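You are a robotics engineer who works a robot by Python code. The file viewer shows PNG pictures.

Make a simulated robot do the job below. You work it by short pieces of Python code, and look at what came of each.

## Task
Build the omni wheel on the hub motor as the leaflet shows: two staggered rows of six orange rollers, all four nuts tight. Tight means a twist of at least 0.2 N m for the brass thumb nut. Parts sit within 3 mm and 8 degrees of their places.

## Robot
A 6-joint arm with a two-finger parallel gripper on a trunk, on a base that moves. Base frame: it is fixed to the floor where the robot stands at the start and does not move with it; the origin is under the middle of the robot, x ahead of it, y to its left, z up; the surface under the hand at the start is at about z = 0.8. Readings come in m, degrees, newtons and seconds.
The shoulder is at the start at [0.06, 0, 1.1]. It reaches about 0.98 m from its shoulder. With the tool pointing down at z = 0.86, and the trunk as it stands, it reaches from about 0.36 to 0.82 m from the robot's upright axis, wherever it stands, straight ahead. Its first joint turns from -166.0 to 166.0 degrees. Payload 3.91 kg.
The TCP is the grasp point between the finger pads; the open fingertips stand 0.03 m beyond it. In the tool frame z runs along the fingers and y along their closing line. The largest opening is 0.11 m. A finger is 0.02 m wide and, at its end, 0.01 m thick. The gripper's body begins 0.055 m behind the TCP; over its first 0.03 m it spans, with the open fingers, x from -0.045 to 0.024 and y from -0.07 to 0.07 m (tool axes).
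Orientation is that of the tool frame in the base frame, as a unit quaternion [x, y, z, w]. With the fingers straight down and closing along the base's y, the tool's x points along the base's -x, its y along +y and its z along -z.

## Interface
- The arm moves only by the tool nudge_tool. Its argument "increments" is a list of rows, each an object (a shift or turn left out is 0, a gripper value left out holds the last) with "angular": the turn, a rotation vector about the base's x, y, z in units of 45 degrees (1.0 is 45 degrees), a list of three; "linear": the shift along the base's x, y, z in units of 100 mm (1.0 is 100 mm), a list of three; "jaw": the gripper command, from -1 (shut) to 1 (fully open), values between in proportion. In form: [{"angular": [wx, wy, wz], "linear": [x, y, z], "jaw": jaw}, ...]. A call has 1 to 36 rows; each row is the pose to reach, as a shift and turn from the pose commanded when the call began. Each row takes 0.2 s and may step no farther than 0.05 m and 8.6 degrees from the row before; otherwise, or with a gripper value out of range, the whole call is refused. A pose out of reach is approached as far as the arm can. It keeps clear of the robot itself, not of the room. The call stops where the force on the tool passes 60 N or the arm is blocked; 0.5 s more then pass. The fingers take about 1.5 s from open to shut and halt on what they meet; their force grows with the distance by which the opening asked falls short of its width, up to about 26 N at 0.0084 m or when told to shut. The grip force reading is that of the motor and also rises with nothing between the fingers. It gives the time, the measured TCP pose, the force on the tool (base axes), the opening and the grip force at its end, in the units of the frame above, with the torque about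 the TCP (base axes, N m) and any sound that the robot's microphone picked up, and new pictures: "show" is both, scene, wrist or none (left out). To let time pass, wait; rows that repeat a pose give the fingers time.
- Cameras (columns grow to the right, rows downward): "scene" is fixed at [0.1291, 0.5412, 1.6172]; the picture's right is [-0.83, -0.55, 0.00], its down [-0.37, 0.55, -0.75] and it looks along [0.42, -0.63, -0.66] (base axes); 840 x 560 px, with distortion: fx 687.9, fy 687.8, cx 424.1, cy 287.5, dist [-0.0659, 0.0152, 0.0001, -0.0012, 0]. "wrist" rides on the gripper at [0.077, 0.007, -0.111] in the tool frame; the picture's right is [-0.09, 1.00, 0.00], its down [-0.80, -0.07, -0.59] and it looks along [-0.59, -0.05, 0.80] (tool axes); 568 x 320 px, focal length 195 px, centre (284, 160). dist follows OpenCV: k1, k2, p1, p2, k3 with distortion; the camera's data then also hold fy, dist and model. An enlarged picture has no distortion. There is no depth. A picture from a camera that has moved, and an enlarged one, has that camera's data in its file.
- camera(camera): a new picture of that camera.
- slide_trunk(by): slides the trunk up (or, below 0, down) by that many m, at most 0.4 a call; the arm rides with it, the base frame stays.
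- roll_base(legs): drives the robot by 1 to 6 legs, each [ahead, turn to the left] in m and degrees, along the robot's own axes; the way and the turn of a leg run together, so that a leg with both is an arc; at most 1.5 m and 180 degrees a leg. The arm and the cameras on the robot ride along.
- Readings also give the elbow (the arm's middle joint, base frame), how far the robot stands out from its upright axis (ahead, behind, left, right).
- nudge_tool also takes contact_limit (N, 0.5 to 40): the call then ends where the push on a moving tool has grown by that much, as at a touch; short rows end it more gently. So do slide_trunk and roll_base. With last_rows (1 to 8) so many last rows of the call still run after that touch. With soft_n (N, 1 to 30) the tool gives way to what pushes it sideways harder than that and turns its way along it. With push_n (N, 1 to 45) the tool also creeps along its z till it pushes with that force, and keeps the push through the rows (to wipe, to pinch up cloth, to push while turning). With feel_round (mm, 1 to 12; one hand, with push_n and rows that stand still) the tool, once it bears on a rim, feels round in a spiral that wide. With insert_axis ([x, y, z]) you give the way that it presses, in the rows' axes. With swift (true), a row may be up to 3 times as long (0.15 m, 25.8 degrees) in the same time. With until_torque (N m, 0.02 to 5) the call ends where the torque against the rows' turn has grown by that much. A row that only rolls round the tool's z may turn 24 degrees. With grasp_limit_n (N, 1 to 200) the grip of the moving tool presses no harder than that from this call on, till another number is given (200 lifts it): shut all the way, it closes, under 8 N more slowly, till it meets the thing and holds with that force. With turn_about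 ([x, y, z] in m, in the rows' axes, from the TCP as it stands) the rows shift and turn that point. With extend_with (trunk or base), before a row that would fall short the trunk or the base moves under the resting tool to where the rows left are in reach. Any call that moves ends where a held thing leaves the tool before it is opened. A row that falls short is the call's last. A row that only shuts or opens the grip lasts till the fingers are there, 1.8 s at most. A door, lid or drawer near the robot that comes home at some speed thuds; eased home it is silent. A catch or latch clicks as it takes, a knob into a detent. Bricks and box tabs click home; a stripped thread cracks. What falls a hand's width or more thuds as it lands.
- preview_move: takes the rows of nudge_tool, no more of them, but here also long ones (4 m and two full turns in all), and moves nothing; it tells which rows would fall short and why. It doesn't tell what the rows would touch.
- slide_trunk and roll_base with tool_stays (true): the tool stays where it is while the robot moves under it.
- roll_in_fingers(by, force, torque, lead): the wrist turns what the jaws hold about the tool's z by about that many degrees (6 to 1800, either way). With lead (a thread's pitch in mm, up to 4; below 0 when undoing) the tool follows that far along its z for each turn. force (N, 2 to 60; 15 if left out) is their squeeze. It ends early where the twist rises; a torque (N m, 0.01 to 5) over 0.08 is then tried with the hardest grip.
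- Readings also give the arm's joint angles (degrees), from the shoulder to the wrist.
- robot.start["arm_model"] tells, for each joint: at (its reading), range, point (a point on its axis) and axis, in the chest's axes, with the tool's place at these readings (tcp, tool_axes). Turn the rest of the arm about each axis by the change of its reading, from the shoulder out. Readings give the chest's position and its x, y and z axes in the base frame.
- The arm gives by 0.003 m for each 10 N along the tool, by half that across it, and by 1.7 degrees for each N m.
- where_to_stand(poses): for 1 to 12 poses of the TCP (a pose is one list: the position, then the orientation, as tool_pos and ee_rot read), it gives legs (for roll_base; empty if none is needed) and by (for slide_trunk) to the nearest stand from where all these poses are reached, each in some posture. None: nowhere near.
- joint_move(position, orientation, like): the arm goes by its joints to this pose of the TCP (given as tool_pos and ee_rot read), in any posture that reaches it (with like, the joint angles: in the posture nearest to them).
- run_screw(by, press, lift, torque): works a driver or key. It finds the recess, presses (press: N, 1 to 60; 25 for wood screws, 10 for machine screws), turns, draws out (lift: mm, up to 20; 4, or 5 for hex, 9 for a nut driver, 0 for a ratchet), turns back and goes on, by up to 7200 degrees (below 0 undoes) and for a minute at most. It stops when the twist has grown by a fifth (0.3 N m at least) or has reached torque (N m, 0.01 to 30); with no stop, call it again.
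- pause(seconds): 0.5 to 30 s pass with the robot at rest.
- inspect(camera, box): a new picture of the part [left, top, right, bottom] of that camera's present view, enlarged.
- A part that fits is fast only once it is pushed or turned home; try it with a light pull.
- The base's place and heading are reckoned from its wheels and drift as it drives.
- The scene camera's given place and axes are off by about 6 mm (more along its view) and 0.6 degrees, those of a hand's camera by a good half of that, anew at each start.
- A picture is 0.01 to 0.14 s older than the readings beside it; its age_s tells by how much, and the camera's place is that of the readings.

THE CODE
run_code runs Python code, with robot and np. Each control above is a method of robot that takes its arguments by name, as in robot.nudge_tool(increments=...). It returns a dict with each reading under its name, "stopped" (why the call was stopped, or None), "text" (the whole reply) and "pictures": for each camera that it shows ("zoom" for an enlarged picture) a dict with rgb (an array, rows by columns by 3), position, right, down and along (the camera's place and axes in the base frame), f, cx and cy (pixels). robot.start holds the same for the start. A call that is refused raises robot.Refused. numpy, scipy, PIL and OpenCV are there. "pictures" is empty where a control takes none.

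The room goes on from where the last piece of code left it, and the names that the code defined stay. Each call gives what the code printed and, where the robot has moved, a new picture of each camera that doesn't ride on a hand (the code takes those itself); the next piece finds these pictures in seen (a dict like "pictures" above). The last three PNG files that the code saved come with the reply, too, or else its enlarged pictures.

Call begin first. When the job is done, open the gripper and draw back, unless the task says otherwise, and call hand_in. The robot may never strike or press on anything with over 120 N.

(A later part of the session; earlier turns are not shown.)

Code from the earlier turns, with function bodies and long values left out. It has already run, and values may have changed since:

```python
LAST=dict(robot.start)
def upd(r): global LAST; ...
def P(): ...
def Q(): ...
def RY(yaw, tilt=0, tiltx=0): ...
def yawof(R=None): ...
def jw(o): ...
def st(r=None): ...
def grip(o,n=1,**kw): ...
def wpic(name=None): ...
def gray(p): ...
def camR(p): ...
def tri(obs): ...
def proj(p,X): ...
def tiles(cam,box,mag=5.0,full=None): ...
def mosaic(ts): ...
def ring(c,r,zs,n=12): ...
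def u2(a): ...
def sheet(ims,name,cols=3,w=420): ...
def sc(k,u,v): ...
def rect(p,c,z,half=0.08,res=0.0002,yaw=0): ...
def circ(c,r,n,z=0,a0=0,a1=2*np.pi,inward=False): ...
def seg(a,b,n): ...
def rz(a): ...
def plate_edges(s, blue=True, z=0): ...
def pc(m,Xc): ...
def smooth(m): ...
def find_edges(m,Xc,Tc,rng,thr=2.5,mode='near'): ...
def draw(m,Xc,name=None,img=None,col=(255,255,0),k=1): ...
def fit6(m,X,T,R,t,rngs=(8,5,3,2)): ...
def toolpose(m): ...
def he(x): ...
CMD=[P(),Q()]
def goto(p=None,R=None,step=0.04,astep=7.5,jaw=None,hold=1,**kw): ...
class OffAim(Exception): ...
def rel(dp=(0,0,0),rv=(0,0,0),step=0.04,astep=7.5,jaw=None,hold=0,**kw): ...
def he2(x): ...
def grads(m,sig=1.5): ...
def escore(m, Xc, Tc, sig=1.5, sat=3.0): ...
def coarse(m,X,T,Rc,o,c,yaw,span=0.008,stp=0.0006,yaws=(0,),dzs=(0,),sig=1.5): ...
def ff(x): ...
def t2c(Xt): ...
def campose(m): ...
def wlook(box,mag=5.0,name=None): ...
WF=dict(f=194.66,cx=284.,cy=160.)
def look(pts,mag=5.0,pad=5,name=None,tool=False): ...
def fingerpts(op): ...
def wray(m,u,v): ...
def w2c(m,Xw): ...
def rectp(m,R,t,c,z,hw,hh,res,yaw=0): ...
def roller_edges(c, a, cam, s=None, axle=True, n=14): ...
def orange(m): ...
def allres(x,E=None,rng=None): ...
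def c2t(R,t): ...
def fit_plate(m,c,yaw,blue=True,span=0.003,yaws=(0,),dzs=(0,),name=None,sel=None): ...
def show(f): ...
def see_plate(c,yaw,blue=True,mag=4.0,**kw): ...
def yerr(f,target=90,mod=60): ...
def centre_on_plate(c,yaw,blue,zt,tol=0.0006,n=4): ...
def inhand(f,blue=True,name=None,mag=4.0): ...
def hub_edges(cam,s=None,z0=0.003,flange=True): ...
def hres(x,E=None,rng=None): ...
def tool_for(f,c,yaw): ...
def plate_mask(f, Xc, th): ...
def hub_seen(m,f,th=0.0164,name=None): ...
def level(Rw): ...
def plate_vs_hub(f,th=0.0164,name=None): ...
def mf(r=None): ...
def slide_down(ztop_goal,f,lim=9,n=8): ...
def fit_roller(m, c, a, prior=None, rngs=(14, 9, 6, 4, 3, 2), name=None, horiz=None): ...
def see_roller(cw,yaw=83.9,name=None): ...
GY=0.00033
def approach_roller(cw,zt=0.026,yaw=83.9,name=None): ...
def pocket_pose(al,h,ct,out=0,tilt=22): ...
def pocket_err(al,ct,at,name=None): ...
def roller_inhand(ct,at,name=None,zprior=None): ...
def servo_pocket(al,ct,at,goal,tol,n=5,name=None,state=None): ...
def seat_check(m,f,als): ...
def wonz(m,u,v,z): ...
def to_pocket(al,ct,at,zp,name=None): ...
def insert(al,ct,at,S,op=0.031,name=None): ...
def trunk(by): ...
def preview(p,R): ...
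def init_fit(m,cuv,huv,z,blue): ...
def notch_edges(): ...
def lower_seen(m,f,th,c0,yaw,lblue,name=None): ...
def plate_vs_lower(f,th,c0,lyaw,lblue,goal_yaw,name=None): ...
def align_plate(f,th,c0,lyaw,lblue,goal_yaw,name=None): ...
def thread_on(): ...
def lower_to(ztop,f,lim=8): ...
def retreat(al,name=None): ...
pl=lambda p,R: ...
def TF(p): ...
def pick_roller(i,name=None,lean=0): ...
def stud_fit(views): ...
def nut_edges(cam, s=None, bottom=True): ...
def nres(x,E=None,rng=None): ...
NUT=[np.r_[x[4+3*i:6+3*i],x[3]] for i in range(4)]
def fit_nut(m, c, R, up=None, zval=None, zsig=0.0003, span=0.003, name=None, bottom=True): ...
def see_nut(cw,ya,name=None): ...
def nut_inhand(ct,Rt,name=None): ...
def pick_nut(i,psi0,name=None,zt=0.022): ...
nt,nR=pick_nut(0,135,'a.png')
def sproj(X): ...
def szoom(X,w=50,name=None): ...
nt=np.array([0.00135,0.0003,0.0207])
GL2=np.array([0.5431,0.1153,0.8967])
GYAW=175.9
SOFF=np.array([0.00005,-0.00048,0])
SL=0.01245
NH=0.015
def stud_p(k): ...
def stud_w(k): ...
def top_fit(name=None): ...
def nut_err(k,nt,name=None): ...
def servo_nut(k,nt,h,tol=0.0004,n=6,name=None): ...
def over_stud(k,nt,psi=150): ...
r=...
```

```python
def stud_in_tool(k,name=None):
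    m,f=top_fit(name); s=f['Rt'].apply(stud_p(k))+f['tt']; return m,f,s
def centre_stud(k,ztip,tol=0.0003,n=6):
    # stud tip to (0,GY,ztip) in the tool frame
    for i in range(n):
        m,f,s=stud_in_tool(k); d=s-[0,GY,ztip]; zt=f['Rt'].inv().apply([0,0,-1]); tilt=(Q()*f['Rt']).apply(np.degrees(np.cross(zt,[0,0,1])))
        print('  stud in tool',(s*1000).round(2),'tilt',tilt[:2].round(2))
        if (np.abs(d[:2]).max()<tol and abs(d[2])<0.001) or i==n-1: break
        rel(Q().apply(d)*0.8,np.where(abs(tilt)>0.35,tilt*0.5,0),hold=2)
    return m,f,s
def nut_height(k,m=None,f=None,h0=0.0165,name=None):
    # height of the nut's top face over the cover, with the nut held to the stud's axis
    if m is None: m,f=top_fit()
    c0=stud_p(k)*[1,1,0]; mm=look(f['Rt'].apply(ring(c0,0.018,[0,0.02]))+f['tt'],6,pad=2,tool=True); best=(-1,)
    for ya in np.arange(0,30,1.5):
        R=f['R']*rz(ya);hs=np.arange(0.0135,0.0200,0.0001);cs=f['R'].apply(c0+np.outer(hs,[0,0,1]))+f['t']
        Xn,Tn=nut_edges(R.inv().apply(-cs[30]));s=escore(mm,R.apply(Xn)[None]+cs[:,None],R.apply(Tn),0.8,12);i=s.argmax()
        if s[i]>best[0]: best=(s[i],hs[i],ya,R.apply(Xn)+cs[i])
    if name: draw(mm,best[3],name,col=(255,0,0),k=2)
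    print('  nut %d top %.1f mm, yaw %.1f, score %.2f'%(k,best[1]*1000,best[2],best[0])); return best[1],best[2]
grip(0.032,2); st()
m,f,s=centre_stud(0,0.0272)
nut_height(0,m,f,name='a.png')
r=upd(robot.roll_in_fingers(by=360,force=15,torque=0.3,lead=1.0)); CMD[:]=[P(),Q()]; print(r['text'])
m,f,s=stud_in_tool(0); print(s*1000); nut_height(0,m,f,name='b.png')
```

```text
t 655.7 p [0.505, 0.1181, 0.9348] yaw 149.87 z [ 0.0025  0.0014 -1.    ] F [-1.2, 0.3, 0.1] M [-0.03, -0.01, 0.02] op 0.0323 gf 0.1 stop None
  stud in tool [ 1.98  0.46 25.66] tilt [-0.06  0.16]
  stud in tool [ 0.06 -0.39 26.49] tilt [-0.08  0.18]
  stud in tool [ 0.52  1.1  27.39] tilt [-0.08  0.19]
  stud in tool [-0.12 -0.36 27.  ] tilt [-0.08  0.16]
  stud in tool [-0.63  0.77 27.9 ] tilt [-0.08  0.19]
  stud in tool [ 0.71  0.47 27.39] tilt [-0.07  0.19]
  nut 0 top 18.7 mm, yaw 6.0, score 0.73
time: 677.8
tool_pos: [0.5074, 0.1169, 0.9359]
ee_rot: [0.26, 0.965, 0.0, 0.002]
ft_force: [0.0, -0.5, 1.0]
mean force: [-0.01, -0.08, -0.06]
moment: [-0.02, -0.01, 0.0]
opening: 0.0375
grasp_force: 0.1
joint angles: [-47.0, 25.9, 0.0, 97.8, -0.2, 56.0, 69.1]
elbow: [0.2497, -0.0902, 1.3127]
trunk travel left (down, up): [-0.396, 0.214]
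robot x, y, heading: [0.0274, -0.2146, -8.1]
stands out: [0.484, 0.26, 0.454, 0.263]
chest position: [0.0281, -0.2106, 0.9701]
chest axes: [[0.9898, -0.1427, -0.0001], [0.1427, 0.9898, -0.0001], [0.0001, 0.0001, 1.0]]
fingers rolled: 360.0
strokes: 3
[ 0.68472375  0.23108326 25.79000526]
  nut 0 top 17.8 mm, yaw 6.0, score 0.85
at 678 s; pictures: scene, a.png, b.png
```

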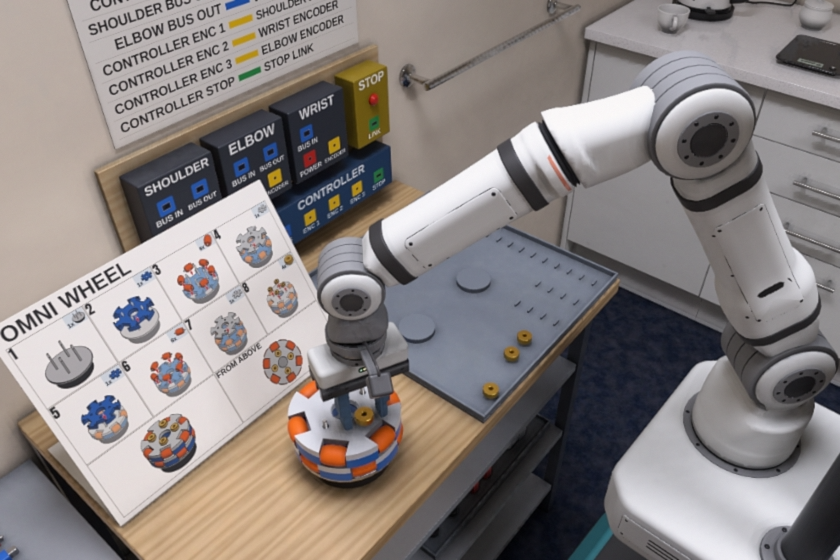

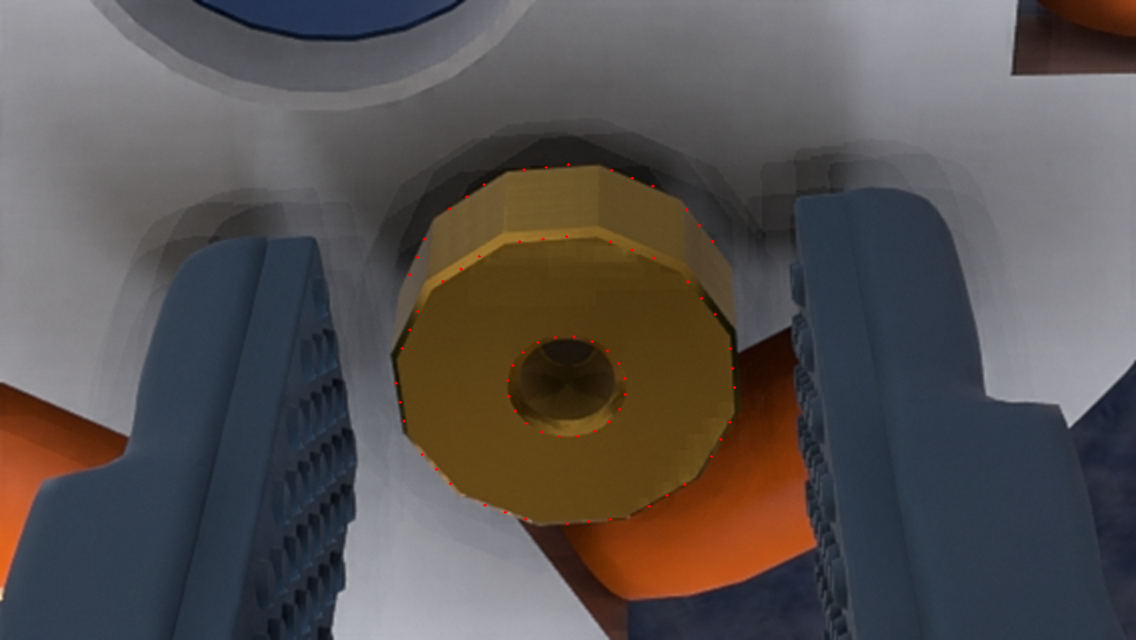

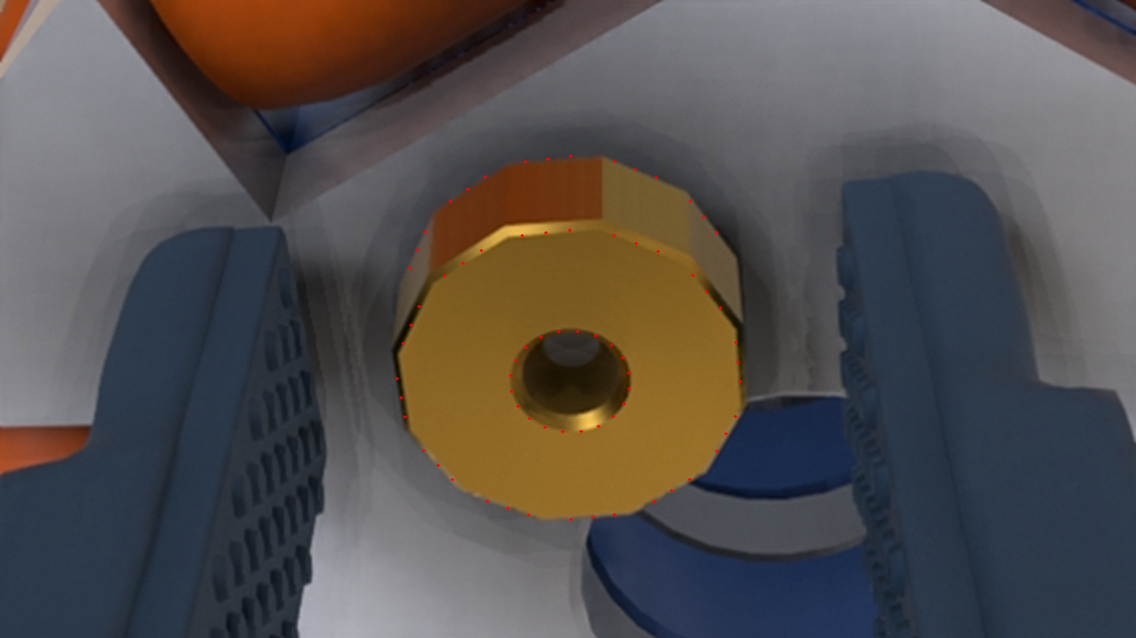

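```python
r=upd(robot.roll_in_fingers(by=1260,force=15,torque=0.3,lead=1.0)); CMD[:]=[P(),Q()]; print(r['text'])
m,f,s=stud_in_tool(0); print(s*1000); show(f); nut_height(0,m,f,name='a.png')
szoom(stud_w(0),60,'b.png')
```

```text
time: 755.2
tool_pos: [0.5082, 0.1174, 0.9322]
ee_rot: [0.26, 0.966, -0.001, 0.002]
ft_force: [-0.5, 0.6, 0.6]
mean force: [0.12, -0.19, 0.18]
moment: [-0.01, 0.03, 0.01]
opening: 0.0375
grasp_force: 0.1
joint angles: [-47.1, 26.2, 0.0, 97.9, -0.3, 55.8, 69.1]
elbow: [0.2536, -0.0877, 1.3135]
trunk travel left (down, up): [-0.396, 0.214]
robot x, y, heading: [0.0274, -0.2146, -8.1]
stands out: [0.485, 0.26, 0.455, 0.263]
chest position: [0.0281, -0.2106, 0.9701]
chest axes: [[0.9898, -0.1427, -0.0001], [0.1427, 0.9898, -0.0001], [0.0001, 0.0001, 1.0]]
fingers rolled: 1060.0
strokes: 8
stopped: it turns too hard, or the strokes slip, at about 0.19 N m
[4.59924936e-01 1.10447607e-02 2.23710953e+01]
n 231 med 0.12 world [0.5433 0.1143 0.8973] [-5.0000e-02  2.9000e-01  1.7582e+02] tool mm [-32.18  15.42  34.71] [-1.2000e-01  1.7000e-01 -1.5401e+02]
  nut 0 top 15.2 mm, yaw 1.5, score 0.65
at 755 s; pictures: scene, a.png, b.png
```

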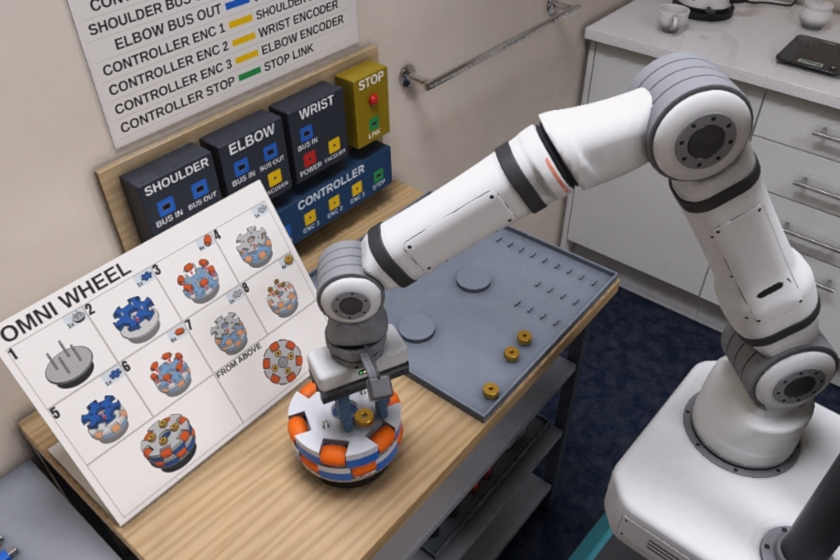

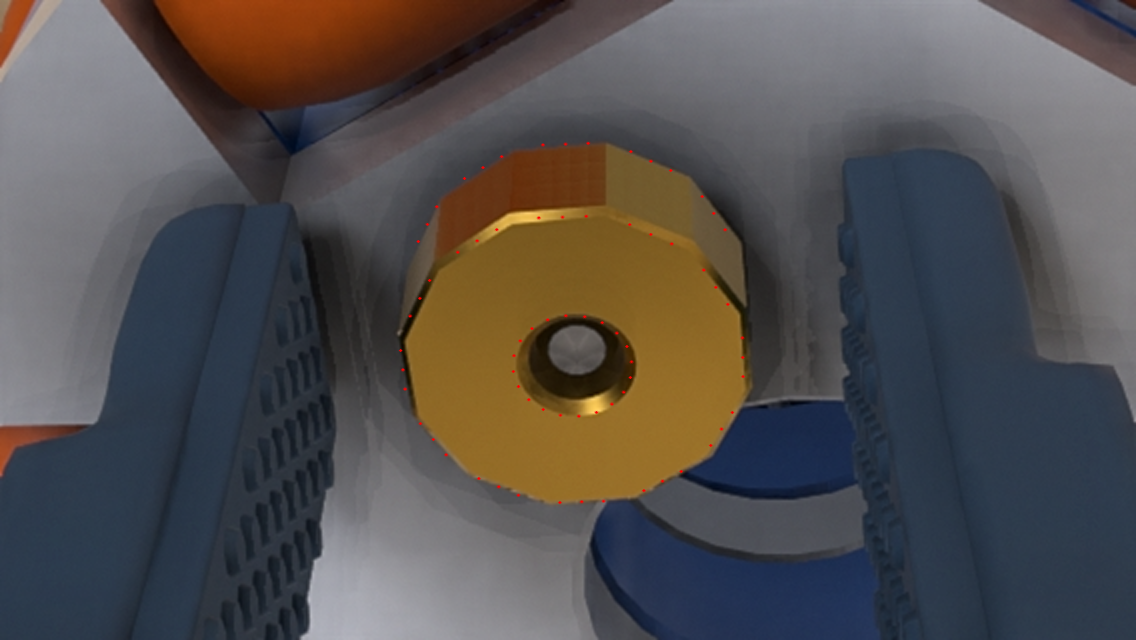

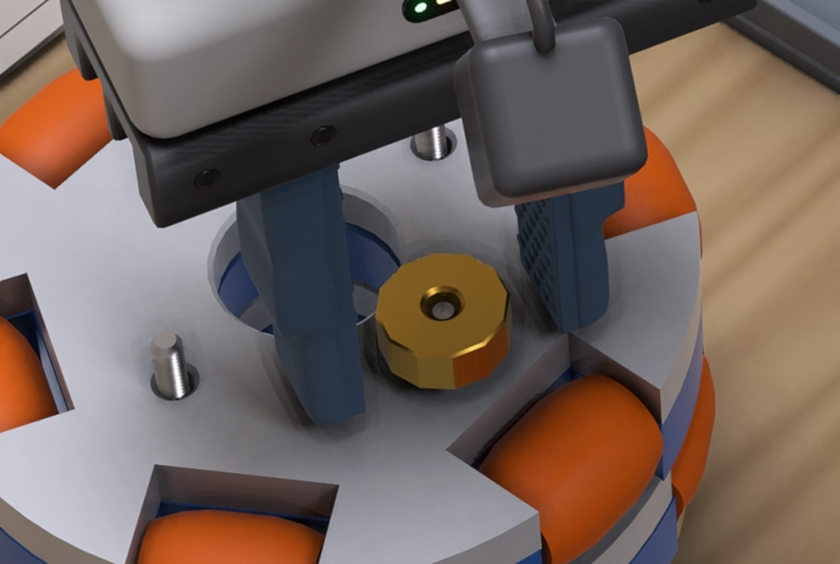

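```python
def mz(n=5):
    v=[]
    for i in range(n):
        r=upd(robot.nudge_tool(increments=[{}])); v.append(r['moment']+r['ft_force']+[r['opening']])
    return np.mean(v,0)
z0=mz(8); print('zero',z0.round(3))
grip(0.0,2); st(); print('gripped',mz().round(3))
tot=0
for i in range(12):
    rel((0,0,0),(0,0,-2.0),astep=1.0,hold=1); tot+=2
    a=mz(); print(tot,'yaw %.1f'%yawof(),'Mz %.3f'%(a[2]-z0[2]),a.round(4))
    if a[2]-z0[2]>0.29: break
m,f,s=stud_in_tool(0); show(f); nut_height(0,m,f,name='a.png')
```

```text
zero [ 0.005 -0.004  0.     0.013 -0.438  0.312  0.038]
t 758.6 p [0.5082, 0.1173, 0.932] yaw -30.13 z [ 0.0033 -0.003  -1.    ] F [-0.3, -0.2, 0.1] M [-0.01, 0.02, 0.0] op 0.0232 gf 25.5 stop None
gripped [-0.01  -0.002 -0.01  -0.42  -0.78  -0.12   0.023]
2 yaw -31.8 Mz 0.080 [ 0.004  -0.028   0.08    0.72   -2.82   -0.      0.0232]
4 yaw -33.6 Mz 0.056 [ 0.002  -0.01    0.056  -0.56   -0.98    0.66    0.0232]
6 yaw -35.6 Mz 0.080 [ 0.004  -0.02    0.08   -1.2    -0.78   -0.5     0.0232]
8 yaw -37.9 Mz -0.014 [ 0.006  -0.02   -0.014  -1.84   -0.64   -0.16    0.0232]
10 yaw -39.7 Mz 0.068 [ 0.      0.012   0.068  -1.54   -1.1    -3.62    0.0232]
12 yaw -41.8 Mz 0.108 [ 0.016  -0.008   0.108  -2.06   -0.9    -3.48    0.0232]
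14 yaw -43.5 Mz 0.078 [-0.002  -0.012   0.078  -1.46   -1.2    -0.62    0.0232]
16 yaw -45.8 Mz 0.064 [ 0.02    0.002   0.064  -1.7    -1.22   -0.84    0.0232]
18 yaw -47.6 Mz 0.096 [ 0.02   -0.03    0.096  -1.94   -0.54   -0.46    0.0232]
20 yaw -49.6 Mz 0.076 [ 0.024  -0.014   0.076  -1.76   -0.84   -3.32    0.0232]
22 yaw -51.7 Mz 0.106 [ 0.01   -0.028   0.106  -2.     -1.38   -3.6     0.0232]
24 yaw -53.5 Mz 0.080 [-0.018  -0.018   0.08   -0.08   -3.48   -2.92    0.0232]
n 263 med 0.15 world [0.5435 0.1148 0.897 ] [-5.0000e-02  3.7000e-01  1.7582e+02] tool mm [-23.62  27.18  34.41] [  -0.31    0.43 -130.74]
  nut 0 top 15.0 mm, yaw 10.5, score 0.58
at 788 s; pictures: scene, a.png
```

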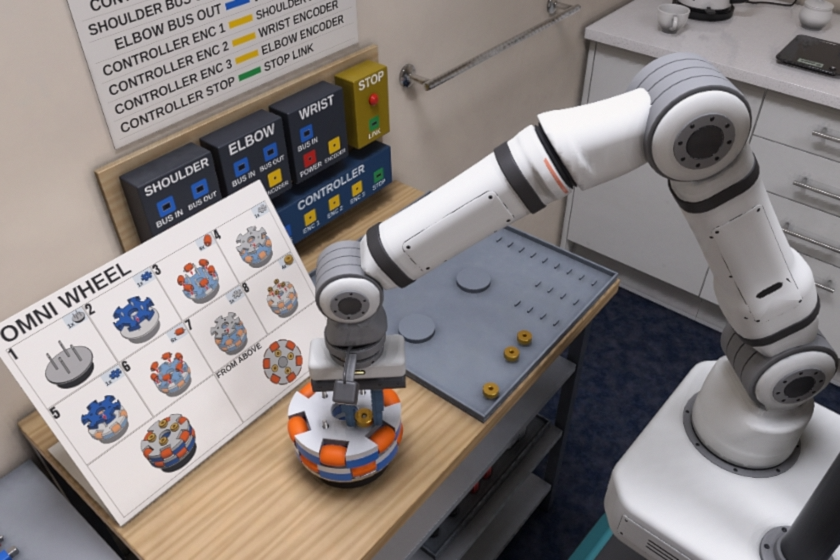

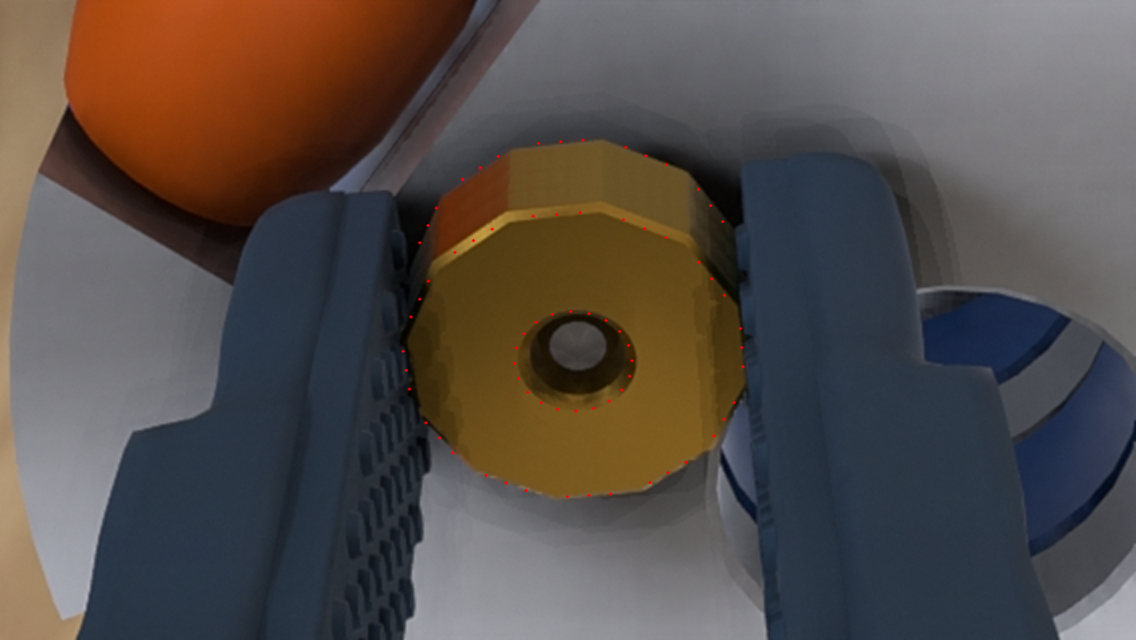

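```python
grip(0.036,2); rel((0,0,0.015),step=0.005,contact_limit=5); goto([CMD[0][0],CMD[0][1],0.985])
NUT=[np.r_[c[:2],0.8205] for c in NUT]
goto([0.45,-0.04,0.98],RY(20)); 
nt,nR=pick_nut(1,176,'a.png')
goto([CMD[0][0],CMD[0][1],0.985])
over_stud(2,nt)
nt,nR,n=nut_inhand(nt,nR)
e,tilt=servo_nut(2,nt,0.002,name='b.png')
```

```text
nut n 71 med 0.32 world [ 0.4275 -0.081   0.8205] yaw -4.6 tool mm [ 0.25  2.45 49.82]
nut n 71 med 0.25 world [ 0.4272 -0.0821  0.8205] yaw -4.2 tool mm [8.100e-01 3.000e-02 3.628e+01]
nut n 71 med 0.34 world [ 0.4274 -0.0819  0.8205] yaw -4.2 tool mm [1.500e-01 1.000e-02 2.091e+01]
nut n 71 med 0.33 world [ 0.4277 -0.0813  0.8205] yaw -4.3 tool mm [ 0.16  0.1  21.82]
t 805.2 p [0.4286, -0.0818, 0.8414] yaw 175.87 z [-0.0019  0.0021 -1.    ] F [-1.2, 0.7, -0.1] M [-0.03, -0.02, 0.0] op 0.0235 gf 25.7 stop None
nut in hand n 71 med 0.30 [-0.03  0.31 21.82]
t 810.8 p [0.5784, 0.1142, 0.9577] yaw 150.09 z [-0.0033  0.003  -1.    ] F [-0.3, 0.3, -1.5] M [0.0, 0.0, 0.01] op 0.0235 gf 25.3 stop None
[-42.3, 32.0, 0.0, 84.0, 0.2, 64.0, -116.1]
nut in hand n 66 med 0.43 [-0.06  0.3  21.83]
  n 274 nut-stud mm [-0.83  1.84 10.26] tilt [-0.1  -0.39] F [ 0.3  0.2 -0.7]
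  n 268 nut-stud mm [-0.13 -0.24  2.16] tilt [ 0.29 -0.05] F [-0.3 -0.4 -0.4]
at 812 s; pictures: scene, a.png, b.png
```

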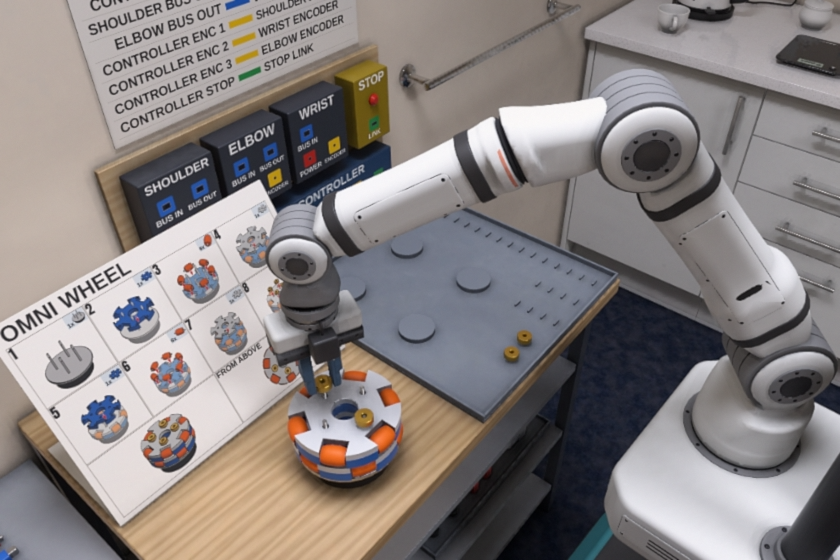

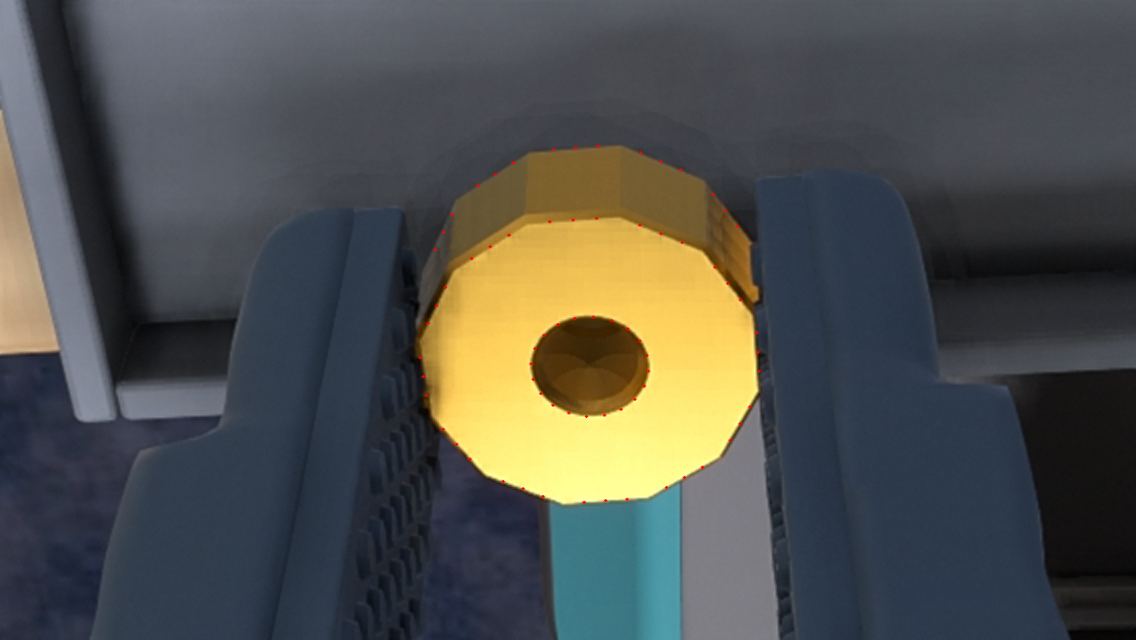

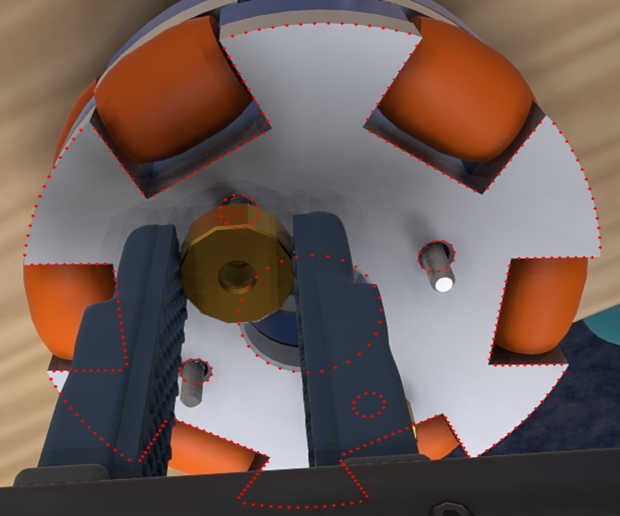

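```python
def set_nut(k,nt):
    r=rel((0,0,-0.006),step=0.0007,hold=2,contact_limit=4); st(); e,_=nut_err(k,nt)
    assert not r['stopped'] or e[2]<-0.008
    for i in range(5):
        dz=min(-0.001,-0.0085-e[2])
        r=rel(np.r_[-e[:2]*0.3,dz],step=0.0004,hold=3,contact_limit=4); st(); e,_=nut_err(k,nt)
        if (r['stopped'] or mf()[2]>1.5) and e[2]<-0.008: break
    assert -0.0115<e[2]<-0.008
def run_down(k,by=1500,torque=0.05,name=None):
    r=upd(robot.roll_in_fingers(by=by,force=15,torque=torque,lead=1.0)); CMD[:]=[P(),Q()]; print(r['text'].split('chest axes')[1].split('\n',1)[1]); st()
    m,f,s=stud_in_tool(k); print(s*1000); show(f); return nut_height(k,m,f,name=name)
set_nut(2,nt)
grip(0.032,2); m,f,s=centre_stud(2,0.0275,tol=0.0005,n=4); nut_height(2,m,f)
run_down(2,name='a.png')
szoom(GL2,70,'b.png')
```

```text
t 814.4 p [0.5783, 0.1131, 0.9429] yaw 150.34 z [ 0.0034 -0.003  -1.    ] F [-0.5, 1.2, 0.1] M [0.02, 0.01, -0.02] op 0.0235 gf 25.4 stop None
  n 254 nut-stud mm [ 0.12 -0.13 -3.41] tilt [ 0.31 -0.11] F [-0.1 -0.5 -0.5]
t 817.8 p [0.5784, 0.1126, 0.9384] yaw 150.34 z [ 0.0034 -0.003  -1.    ] F [0.3, -0.4, -0.7] M [0.04, 0.0, 0.0] op 0.0235 gf 26.0 stop None
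  n 246 nut-stud mm [-0.35  0.47 -8.4 ] tilt [ 0.27 -0.16] F [-0.   0.3 -0.3]
t 819.0 p [0.5782, 0.1124, 0.9367] yaw 150.34 z [ 0.0034 -0.003  -1.    ] F [-1.4, 0.5, 0.0] M [0.05, -0.02, -0.02] op 0.0235 gf 25.1 stop stopped in row 3: the force on the tool changed by as much as was asked; the commanded pose now lies on the row's line, as far along as the tool got
  n 244 nut-stud mm [-0.14  0.41 -9.38] tilt [ 0.24 -0.21] F [-1.4  0.5  0. ]
  stud in tool [-0.74  0.26 27.19] tilt [ 0.23 -0.21]
  stud in tool [ 0.11  0.83 28.01] tilt [ 0.25 -0.2 ]
  nut 2 top 18.5 mm, yaw 3.0, score 0.72
fingers rolled: 1160.0
strokes: 7
t 884.3 p [0.5794, 0.1134, 0.9335] yaw -110.52 z [-0.0133 -0.0019 -0.9999] F [-0.5, -0.5, 0.2] M [0.01, 0.02, 0.02] op 0.0376 gf 0.1 stop None
[-4.08413298e-01 -1.39403645e-02  2.40128787e+01]
n 270 med 0.15 world [0.5432 0.1155 0.8971] [2.0000e-02 4.3000e-01 1.7573e+02] tool mm [-10.84 -34.16  37.16] [ -0.22   1.11 -73.7 ]
  nut 2 top 14.9 mm, yaw 15.0, score 0.72
at 884 s; pictures: scene, a.png, b.png
```

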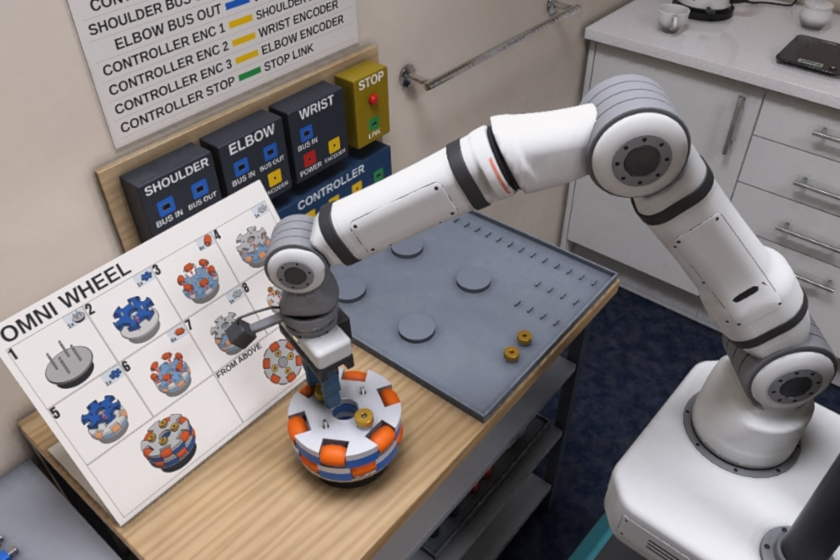

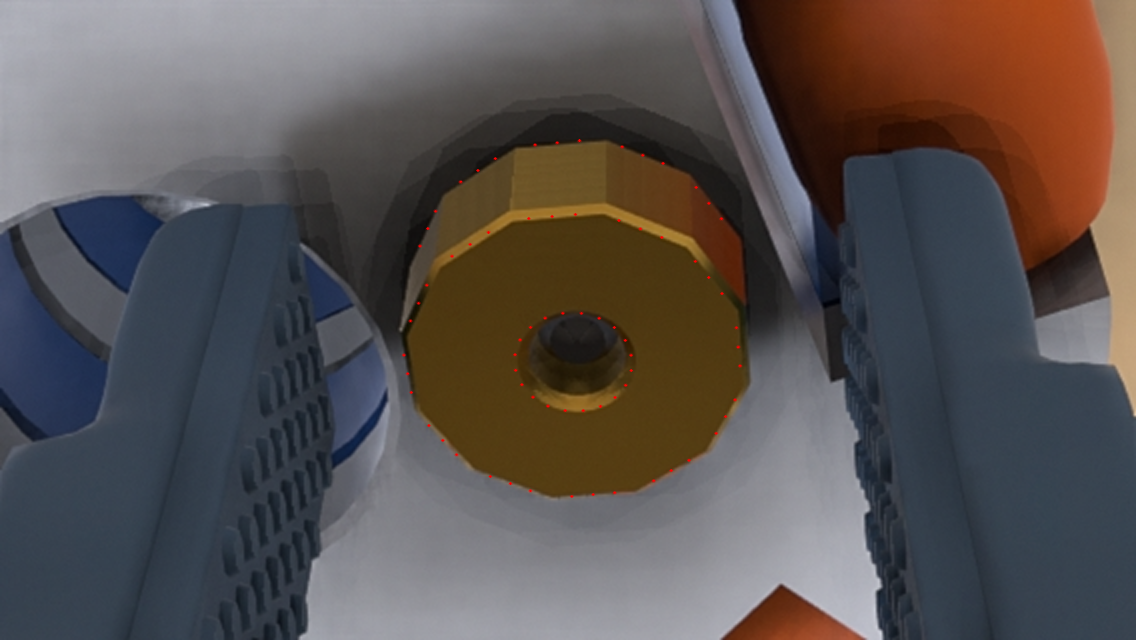

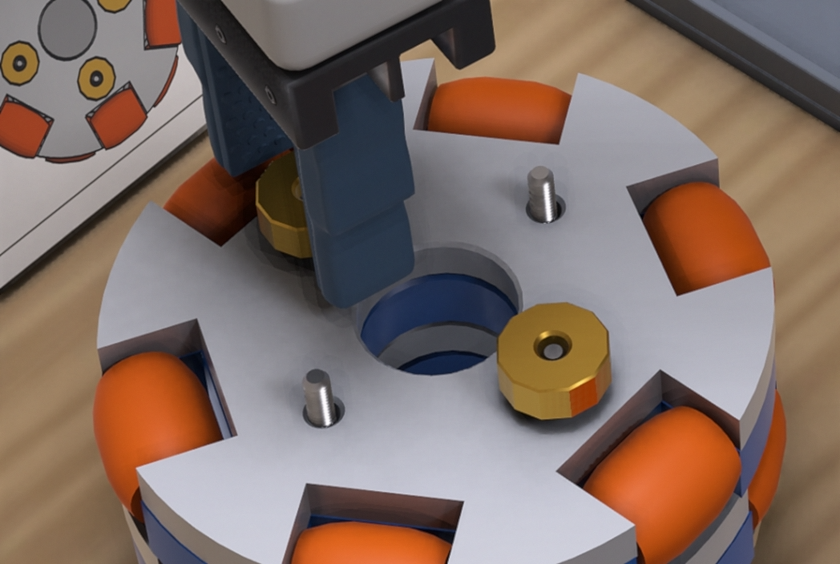

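```python
def leave():
    rel((0,0,0.015),step=0.005,contact_limit=5); assert not LAST['stopped']; goto([CMD[0][0],CMD[0][1],0.985])
leave()
goto([0.50,0.0,0.985],RY(0)); goto([0.44,-0.15,0.96],RY(95))
nt,nR=pick_nut(2,98)
goto([CMD[0][0],CMD[0][1],0.985])
over_stud(3,nt)
nt,nR,n=nut_inhand(nt,nR)
e,tilt=servo_nut(3,nt,0.002,name='a.png'); assert np.abs(e[:2]).max()<0.0008
set_nut(3,nt)
grip(0.032,2); m,f,s=centre_stud(3,0.0275,tol=0.0005,n=4); nut_height(3,m,f)
run_down(3,name='b.png')
szoom(GL2,70,'c.png')
```

```text
nut n 66 med 0.35 world [ 0.4373 -0.1649  0.8205] yaw 8.4 tool mm [-0.28  0.75 49.97]
nut n 64 med 0.33 world [ 0.438  -0.1656  0.8205] yaw 7.2 tool mm [ 0.5   0.09 35.93]
nut n 66 med 0.37 world [ 0.4383 -0.1658  0.8205] yaw 8.0 tool mm [-1.11  0.74 22.01]
nut n 66 med 0.37 world [ 0.438  -0.1663  0.8205] yaw 8.0 tool mm [-0.09  0.2  22.33]
t 899.3 p [0.4391, -0.1674, 0.8437] yaw 98.28 z [-0.0058  0.0024 -1.    ] F [-0.2, 0.0, -0.3] M [0.03, 0.02, -0.01] op 0.0232 gf 20.6 stop None
nut in hand n 69 med 0.43 [-0.25  0.33 22.33]
t 904.9 p [0.5478, 0.1508, 0.9583] yaw 150.09 z [-0.003  -0.0033 -1.    ] F [0.2, 0.6, -0.5] M [0.0, -0.03, 0.04] op 0.0232 gf 19.8 stop None
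[-47.1, 31.7, 0.0, 84.3, 0.0, 64.3, -111.3]
nut in hand n 63 med 0.39 [-0.27  0.29 22.33]
  n 305 nut-stud mm [ 1.42  0.54 11.53] tilt [ 0.2  -0.55] F [-0.3  0.1 -0.6]
  n 311 nut-stud mm [-0.37 -0.71  2.69] tilt [ 0.21 -0.56] F [-0.3 -0.  -0.7]
  n 309 nut-stud mm [-0.01  0.76  1.09] tilt [0.35 0.11] F [-0.1 -0.3 -0.5]
  n 309 nut-stud mm [ 0.69 -0.05  2.5 ] tilt [0.34 0.13] F [ 0.1  0.2 -0.5]
  n 313 nut-stud mm [ 0.58 -0.14  2.54] tilt [0.35 0.12] F [ 0.2 -0.3 -0.3]
  n 311 nut-stud mm [-0.41  0.04  2.66] tilt [-0.35  0.26] F [-0.   0.2 -0.6]
t 912.2 p [0.5451, 0.1507, 0.9415] yaw 150.21 z [ 0.0122  0.0071 -0.9999] F [0.1, -0.3, 0.0] M [0.01, 0.0, 0.0] op 0.0232 gf 20.4 stop None
  n 298 nut-stud mm [-0.44  0.   -4.4 ] tilt [-0.32  0.23] F [-0.  -0.2 -1. ]
t 915.2 p [0.5453, 0.1504, 0.9384] yaw 150.21 z [ 0.0122  0.0071 -0.9999] F [1.0, 0.4, 0.0] M [-0.01, -0.02, 0.04] op 0.0232 gf 20.7 stop None
  n 301 nut-stud mm [-0.52  0.32 -8.41] tilt [-0.35  0.26] F [ 0.8  0.8 -0.4]
t 916.6 p [0.5454, 0.1505, 0.9381] yaw 150.21 z [ 0.0122  0.0071 -0.9999] F [-0.2, 0.1, -0.7] M [0.04, 0.01, -0.01] op 0.0232 gf 20.0 stop None
  n 297 nut-stud mm [-0.37  0.4  -8.72] tilt [-0.32  0.21] F [-0.1  0.1 -0.4]
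t 917.7 p [0.545, 0.1513, 0.9371] yaw 150.21 z [ 0.0122  0.0071 -0.9999] F [2.5, 3.8, -1.5] M [-0.02, 0.04, 0.0] op 0.0232 gf 20.6 stop stopped in row 3: the force on the tool changed by as much as was asked; the commanded pose now lies on the row's line, as far along as the tool got
  n 300 nut-stud mm [-0.21  0.62 -9.57] tilt [-0.33  0.23] F [ 2.5  3.8 -1.5]
  stud in tool [ 0.72 -0.31 27.5 ] tilt [-0.32  0.22]
  stud in tool [-0.77  0.37 28.33] tilt [-0.33  0.22]
  stud in tool [ 0.12  0.82 26.93] tilt [-0.32  0.22]
  nut 3 top 18.6 mm, yaw 4.5, score 0.69
fingers rolled: 1160.0
strokes: 7
t 984.7 p [0.5466, 0.1496, 0.9314] yaw -110.61 z [ 0.0035 -0.0121 -0.9999] F [-0.1, -0.4, 1.0] M [0.02, 0.03, 0.0] op 0.0374 gf 0.0 stop None
[ 0.34544022 -0.05565807 22.96395679]
n 213 med 0.14 world [0.5435 0.1139 0.8965] [-1.000e-02  4.900e-01  1.758e+02] tool mm [-34.5  10.3  35.8] [ -0.6    0.16 -73.58]
  nut 3 top 15.3 mm, yaw 15.0, score 0.68
at 985 s; pictures: scene, a.png, b.png, c.png
```

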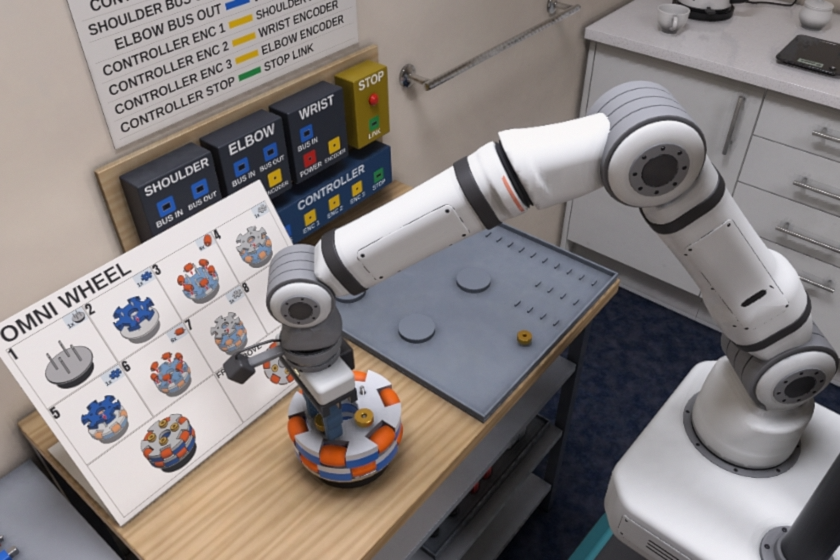

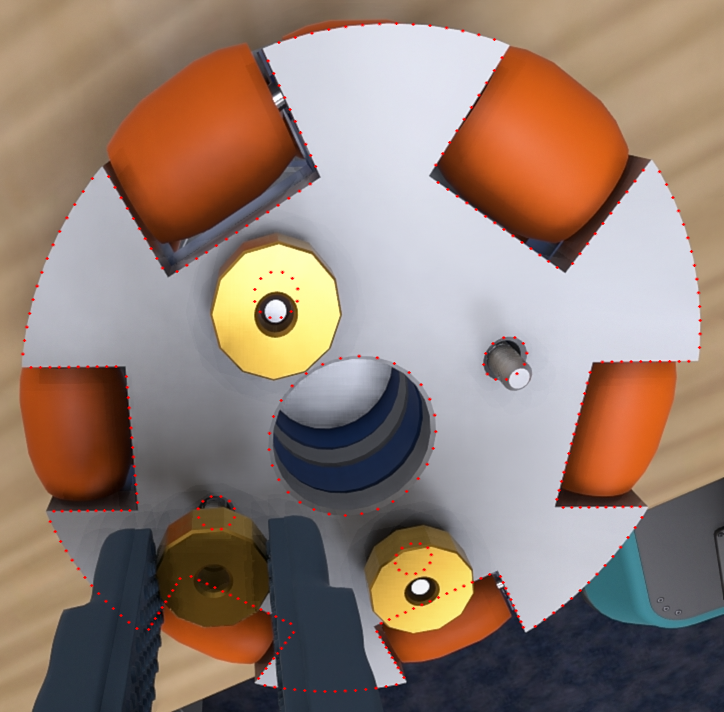

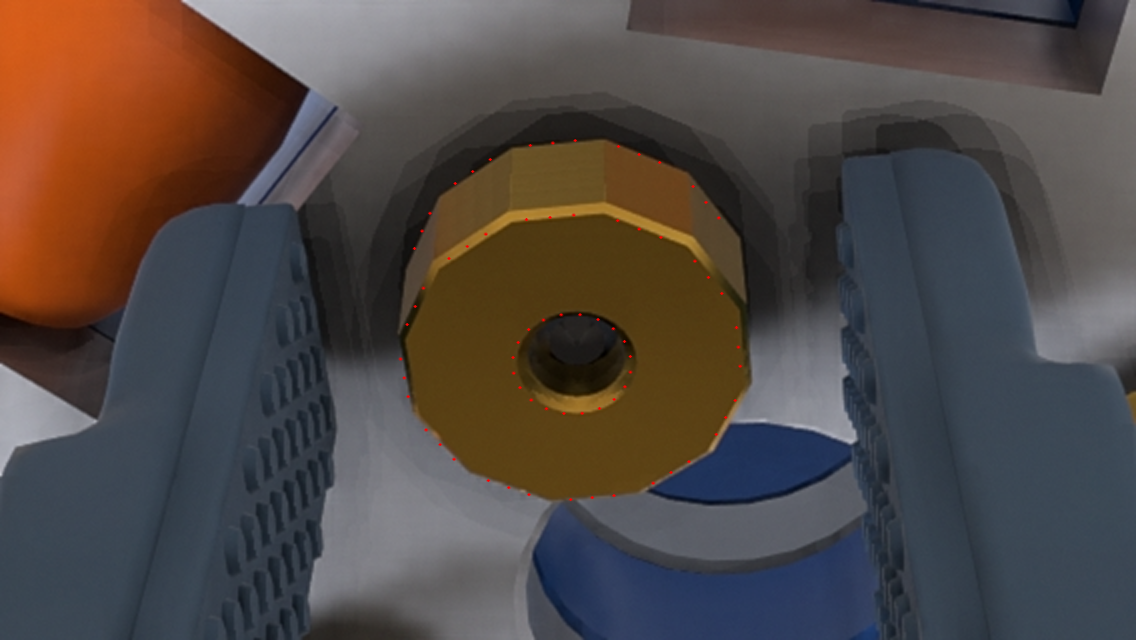

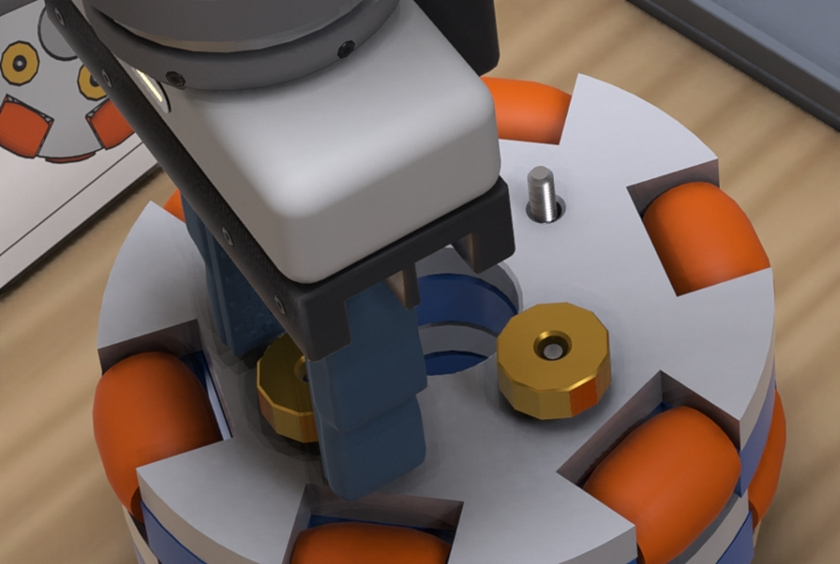

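```python
leave()
goto([0.50,0.0,0.985],RY(0)); goto([0.44,-0.18,0.96],RY(115))
upd(robot.nudge_tool(increments=[{'jaw':jw(0.036)}],grasp_limit_n=200))
nt,nR=pick_nut(3,116)
goto([CMD[0][0],CMD[0][1],0.985])
def nut_err(k,nt,name=None):
    m,f=top_fit(name); b=f['Rt'].inv().apply(nt+[0,0,NH]-f['tt'])-stud_p(k)
    Rw=Q()*f['Rt']; tilt=np.degrees(np.cross(toolpose(m)[0].apply([0,0,-1]),[0,0,1]))
    e=Rw.apply(b); print('  n',f['n'],'nut-stud mm',(e*1000).round(2),'tilt',tilt[:2].round(2),'F',mf().round(1)); return e,tilt
over_stud(1,nt)
nt,nR,n=nut_inhand(nt,nR)
e,tilt=servo_nut(1,nt,0.002,name='a.png'); assert np.abs(e[:2]).max()<0.0008
set_nut(1,nt)
def centre_stud(k,ztip,tol=0.0003,n=6):
    for i in range(n):
        m,f,s=stud_in_tool(k); d=s-[0,GY,ztip]; tilt=np.degrees(np.cross(toolpose(m)[0].apply([0,0,-1]),[0,0,1]))
        print('  stud in tool',(s*1000).round(2),'tilt',tilt[:2].round(2))
        if (np.abs(d[:2]).max()<tol and abs(d[2])<0.001) or i==n-1: break
        rel(Q().apply(d)*0.7,np.where(abs(tilt)>0.4,tilt*0.5,0),hold=2)
    return m,f,s
grip(0.032,2); m,f,s=centre_stud(1,0.0275,tol=0.0005,n=4); nut_height(1,m,f)
run_down(1,name='b.png')
szoom(GL2,70,'c.png')
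```

```text
nut n 65 med 0.33 world [ 0.4372 -0.2106  0.8205] yaw 26.4 tool mm [-0.22 -0.65 51.56]
nut n 59 med 0.49 world [ 0.4369 -0.2093  0.8205] yaw 26.0 tool mm [ 0.22  0.36 37.46]
nut n 64 med 0.46 world [ 0.4377 -0.2101  0.8205] yaw 26.2 tool mm [ 0.5   0.62 20.36]
nut n 67 med 0.35 world [ 0.4362 -0.2106  0.8205] yaw 26.5 tool mm [ 0.64  0.77 21.18]
nut n 64 med 0.34 world [ 0.437  -0.2109  0.8205] yaw 26.3 tool mm [ 0.35 -0.08 22.28]
t 1001.6 p [0.4378, -0.2116, 0.8428] yaw 116.50 z [-0.0011 -0.0017 -1.    ] F [-0.3, -0.4, 1.4] M [0.0, 0.0, 0.01] op 0.0232 gf 20.5 stop None
nut in hand n 65 med 0.41 [ 0.21  0.31 22.27]
t 1007.3 p [0.539, 0.0796, 0.9603] yaw 149.87 z [ 0.0048 -0.0054 -1.    ] F [-0.7, -0.8, -0.8] M [0.03, -0.02, 0.01] op 0.0232 gf 20.5 stop None
[-41.9, 25.0, 0.0, 95.1, -0.4, 60.0, -116.0]
nut in hand n 65 med 0.31 [ 0.21  0.29 22.27]
  n 263 nut-stud mm [-0.85  0.4  12.88] tilt [0.35 0.19] F [-0.1 -0.5 -1. ]
  n 260 nut-stud mm [-0.06  0.81  2.49] tilt [-0.07 -0.09] F [ 0.  -0.  -0.7]
  n 259 nut-stud mm [0.13 0.87 2.1 ] tilt [-0.06 -0.09] F [ 0.2 -0.2 -0.4]
  n 260 nut-stud mm [0.12 0.89 2.08] tilt [-0.06 -0.09] F [ 0.2 -0.2 -0.7]
  n 264 nut-stud mm [-0.02 -0.53  1.75] tilt [-0.09 -0.09] F [ 0.   0.3 -0.8]
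  n 259 nut-stud mm [ 0.13 -0.38  2.35] tilt [-0.09 -0.09] F [ 0.4 -0.  -0.6]
t 1014.2 p [0.5398, 0.0789, 0.9418] yaw 150.34 z [-0.0014  0.0024 -1.    ] F [-0.3, -0.6, -0.4] M [0.0, -0.01, -0.01] op 0.0232 gf 20.7 stop None
  n 239 nut-stud mm [-0.06 -0.13 -4.15] tilt [-0.07 -0.08] F [ 0.4  0.4 -0.6]
t 1017.2 p [0.5406, 0.0807, 0.9374] yaw 150.34 z [-0.0014  0.0024 -1.    ] F [-0.1, 1.2, -1.4] M [0.08, 0.0, 0.0] op 0.0232 gf 20.4 stop stopped in row 12: the force on the tool changed by as much as was asked; the commanded pose now lies on the row's line, as far along as the tool got
  n 241 nut-stud mm [ 0.01  0.33 -8.99] tilt [-0.05 -0.07] F [-0.1  1.2 -1.4]
  stud in tool [ 0.19  0.69 28.05] tilt [-0.04 -0.07]
  nut 1 top 18.6 mm, yaw 3.0, score 0.68
fingers rolled: 1170.0
strokes: 7
t 1083.0 p [0.5403, 0.0793, 0.9354] yaw -119.84 z [ 0.0079  0.0023 -1.    ] F [-0.2, 0.2, 0.1] M [0.02, -0.01, -0.01] op 0.0373 gf 0.1 stop None
[ 0.27117175  0.26027425 25.56825566]
n 269 med 0.13 world [0.5427 0.1152 0.8964] [1.0000e-02 4.5000e-01 1.7572e+02] tool mm [ 32.28 -14.98  38.21] [ 3.200e-01 -4.000e-02 -6.447e+01]
  nut 1 top 15.2 mm, yaw 6.0, score 0.65
at 1083 s; pictures: scene, a.png, b.png, c.png
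```

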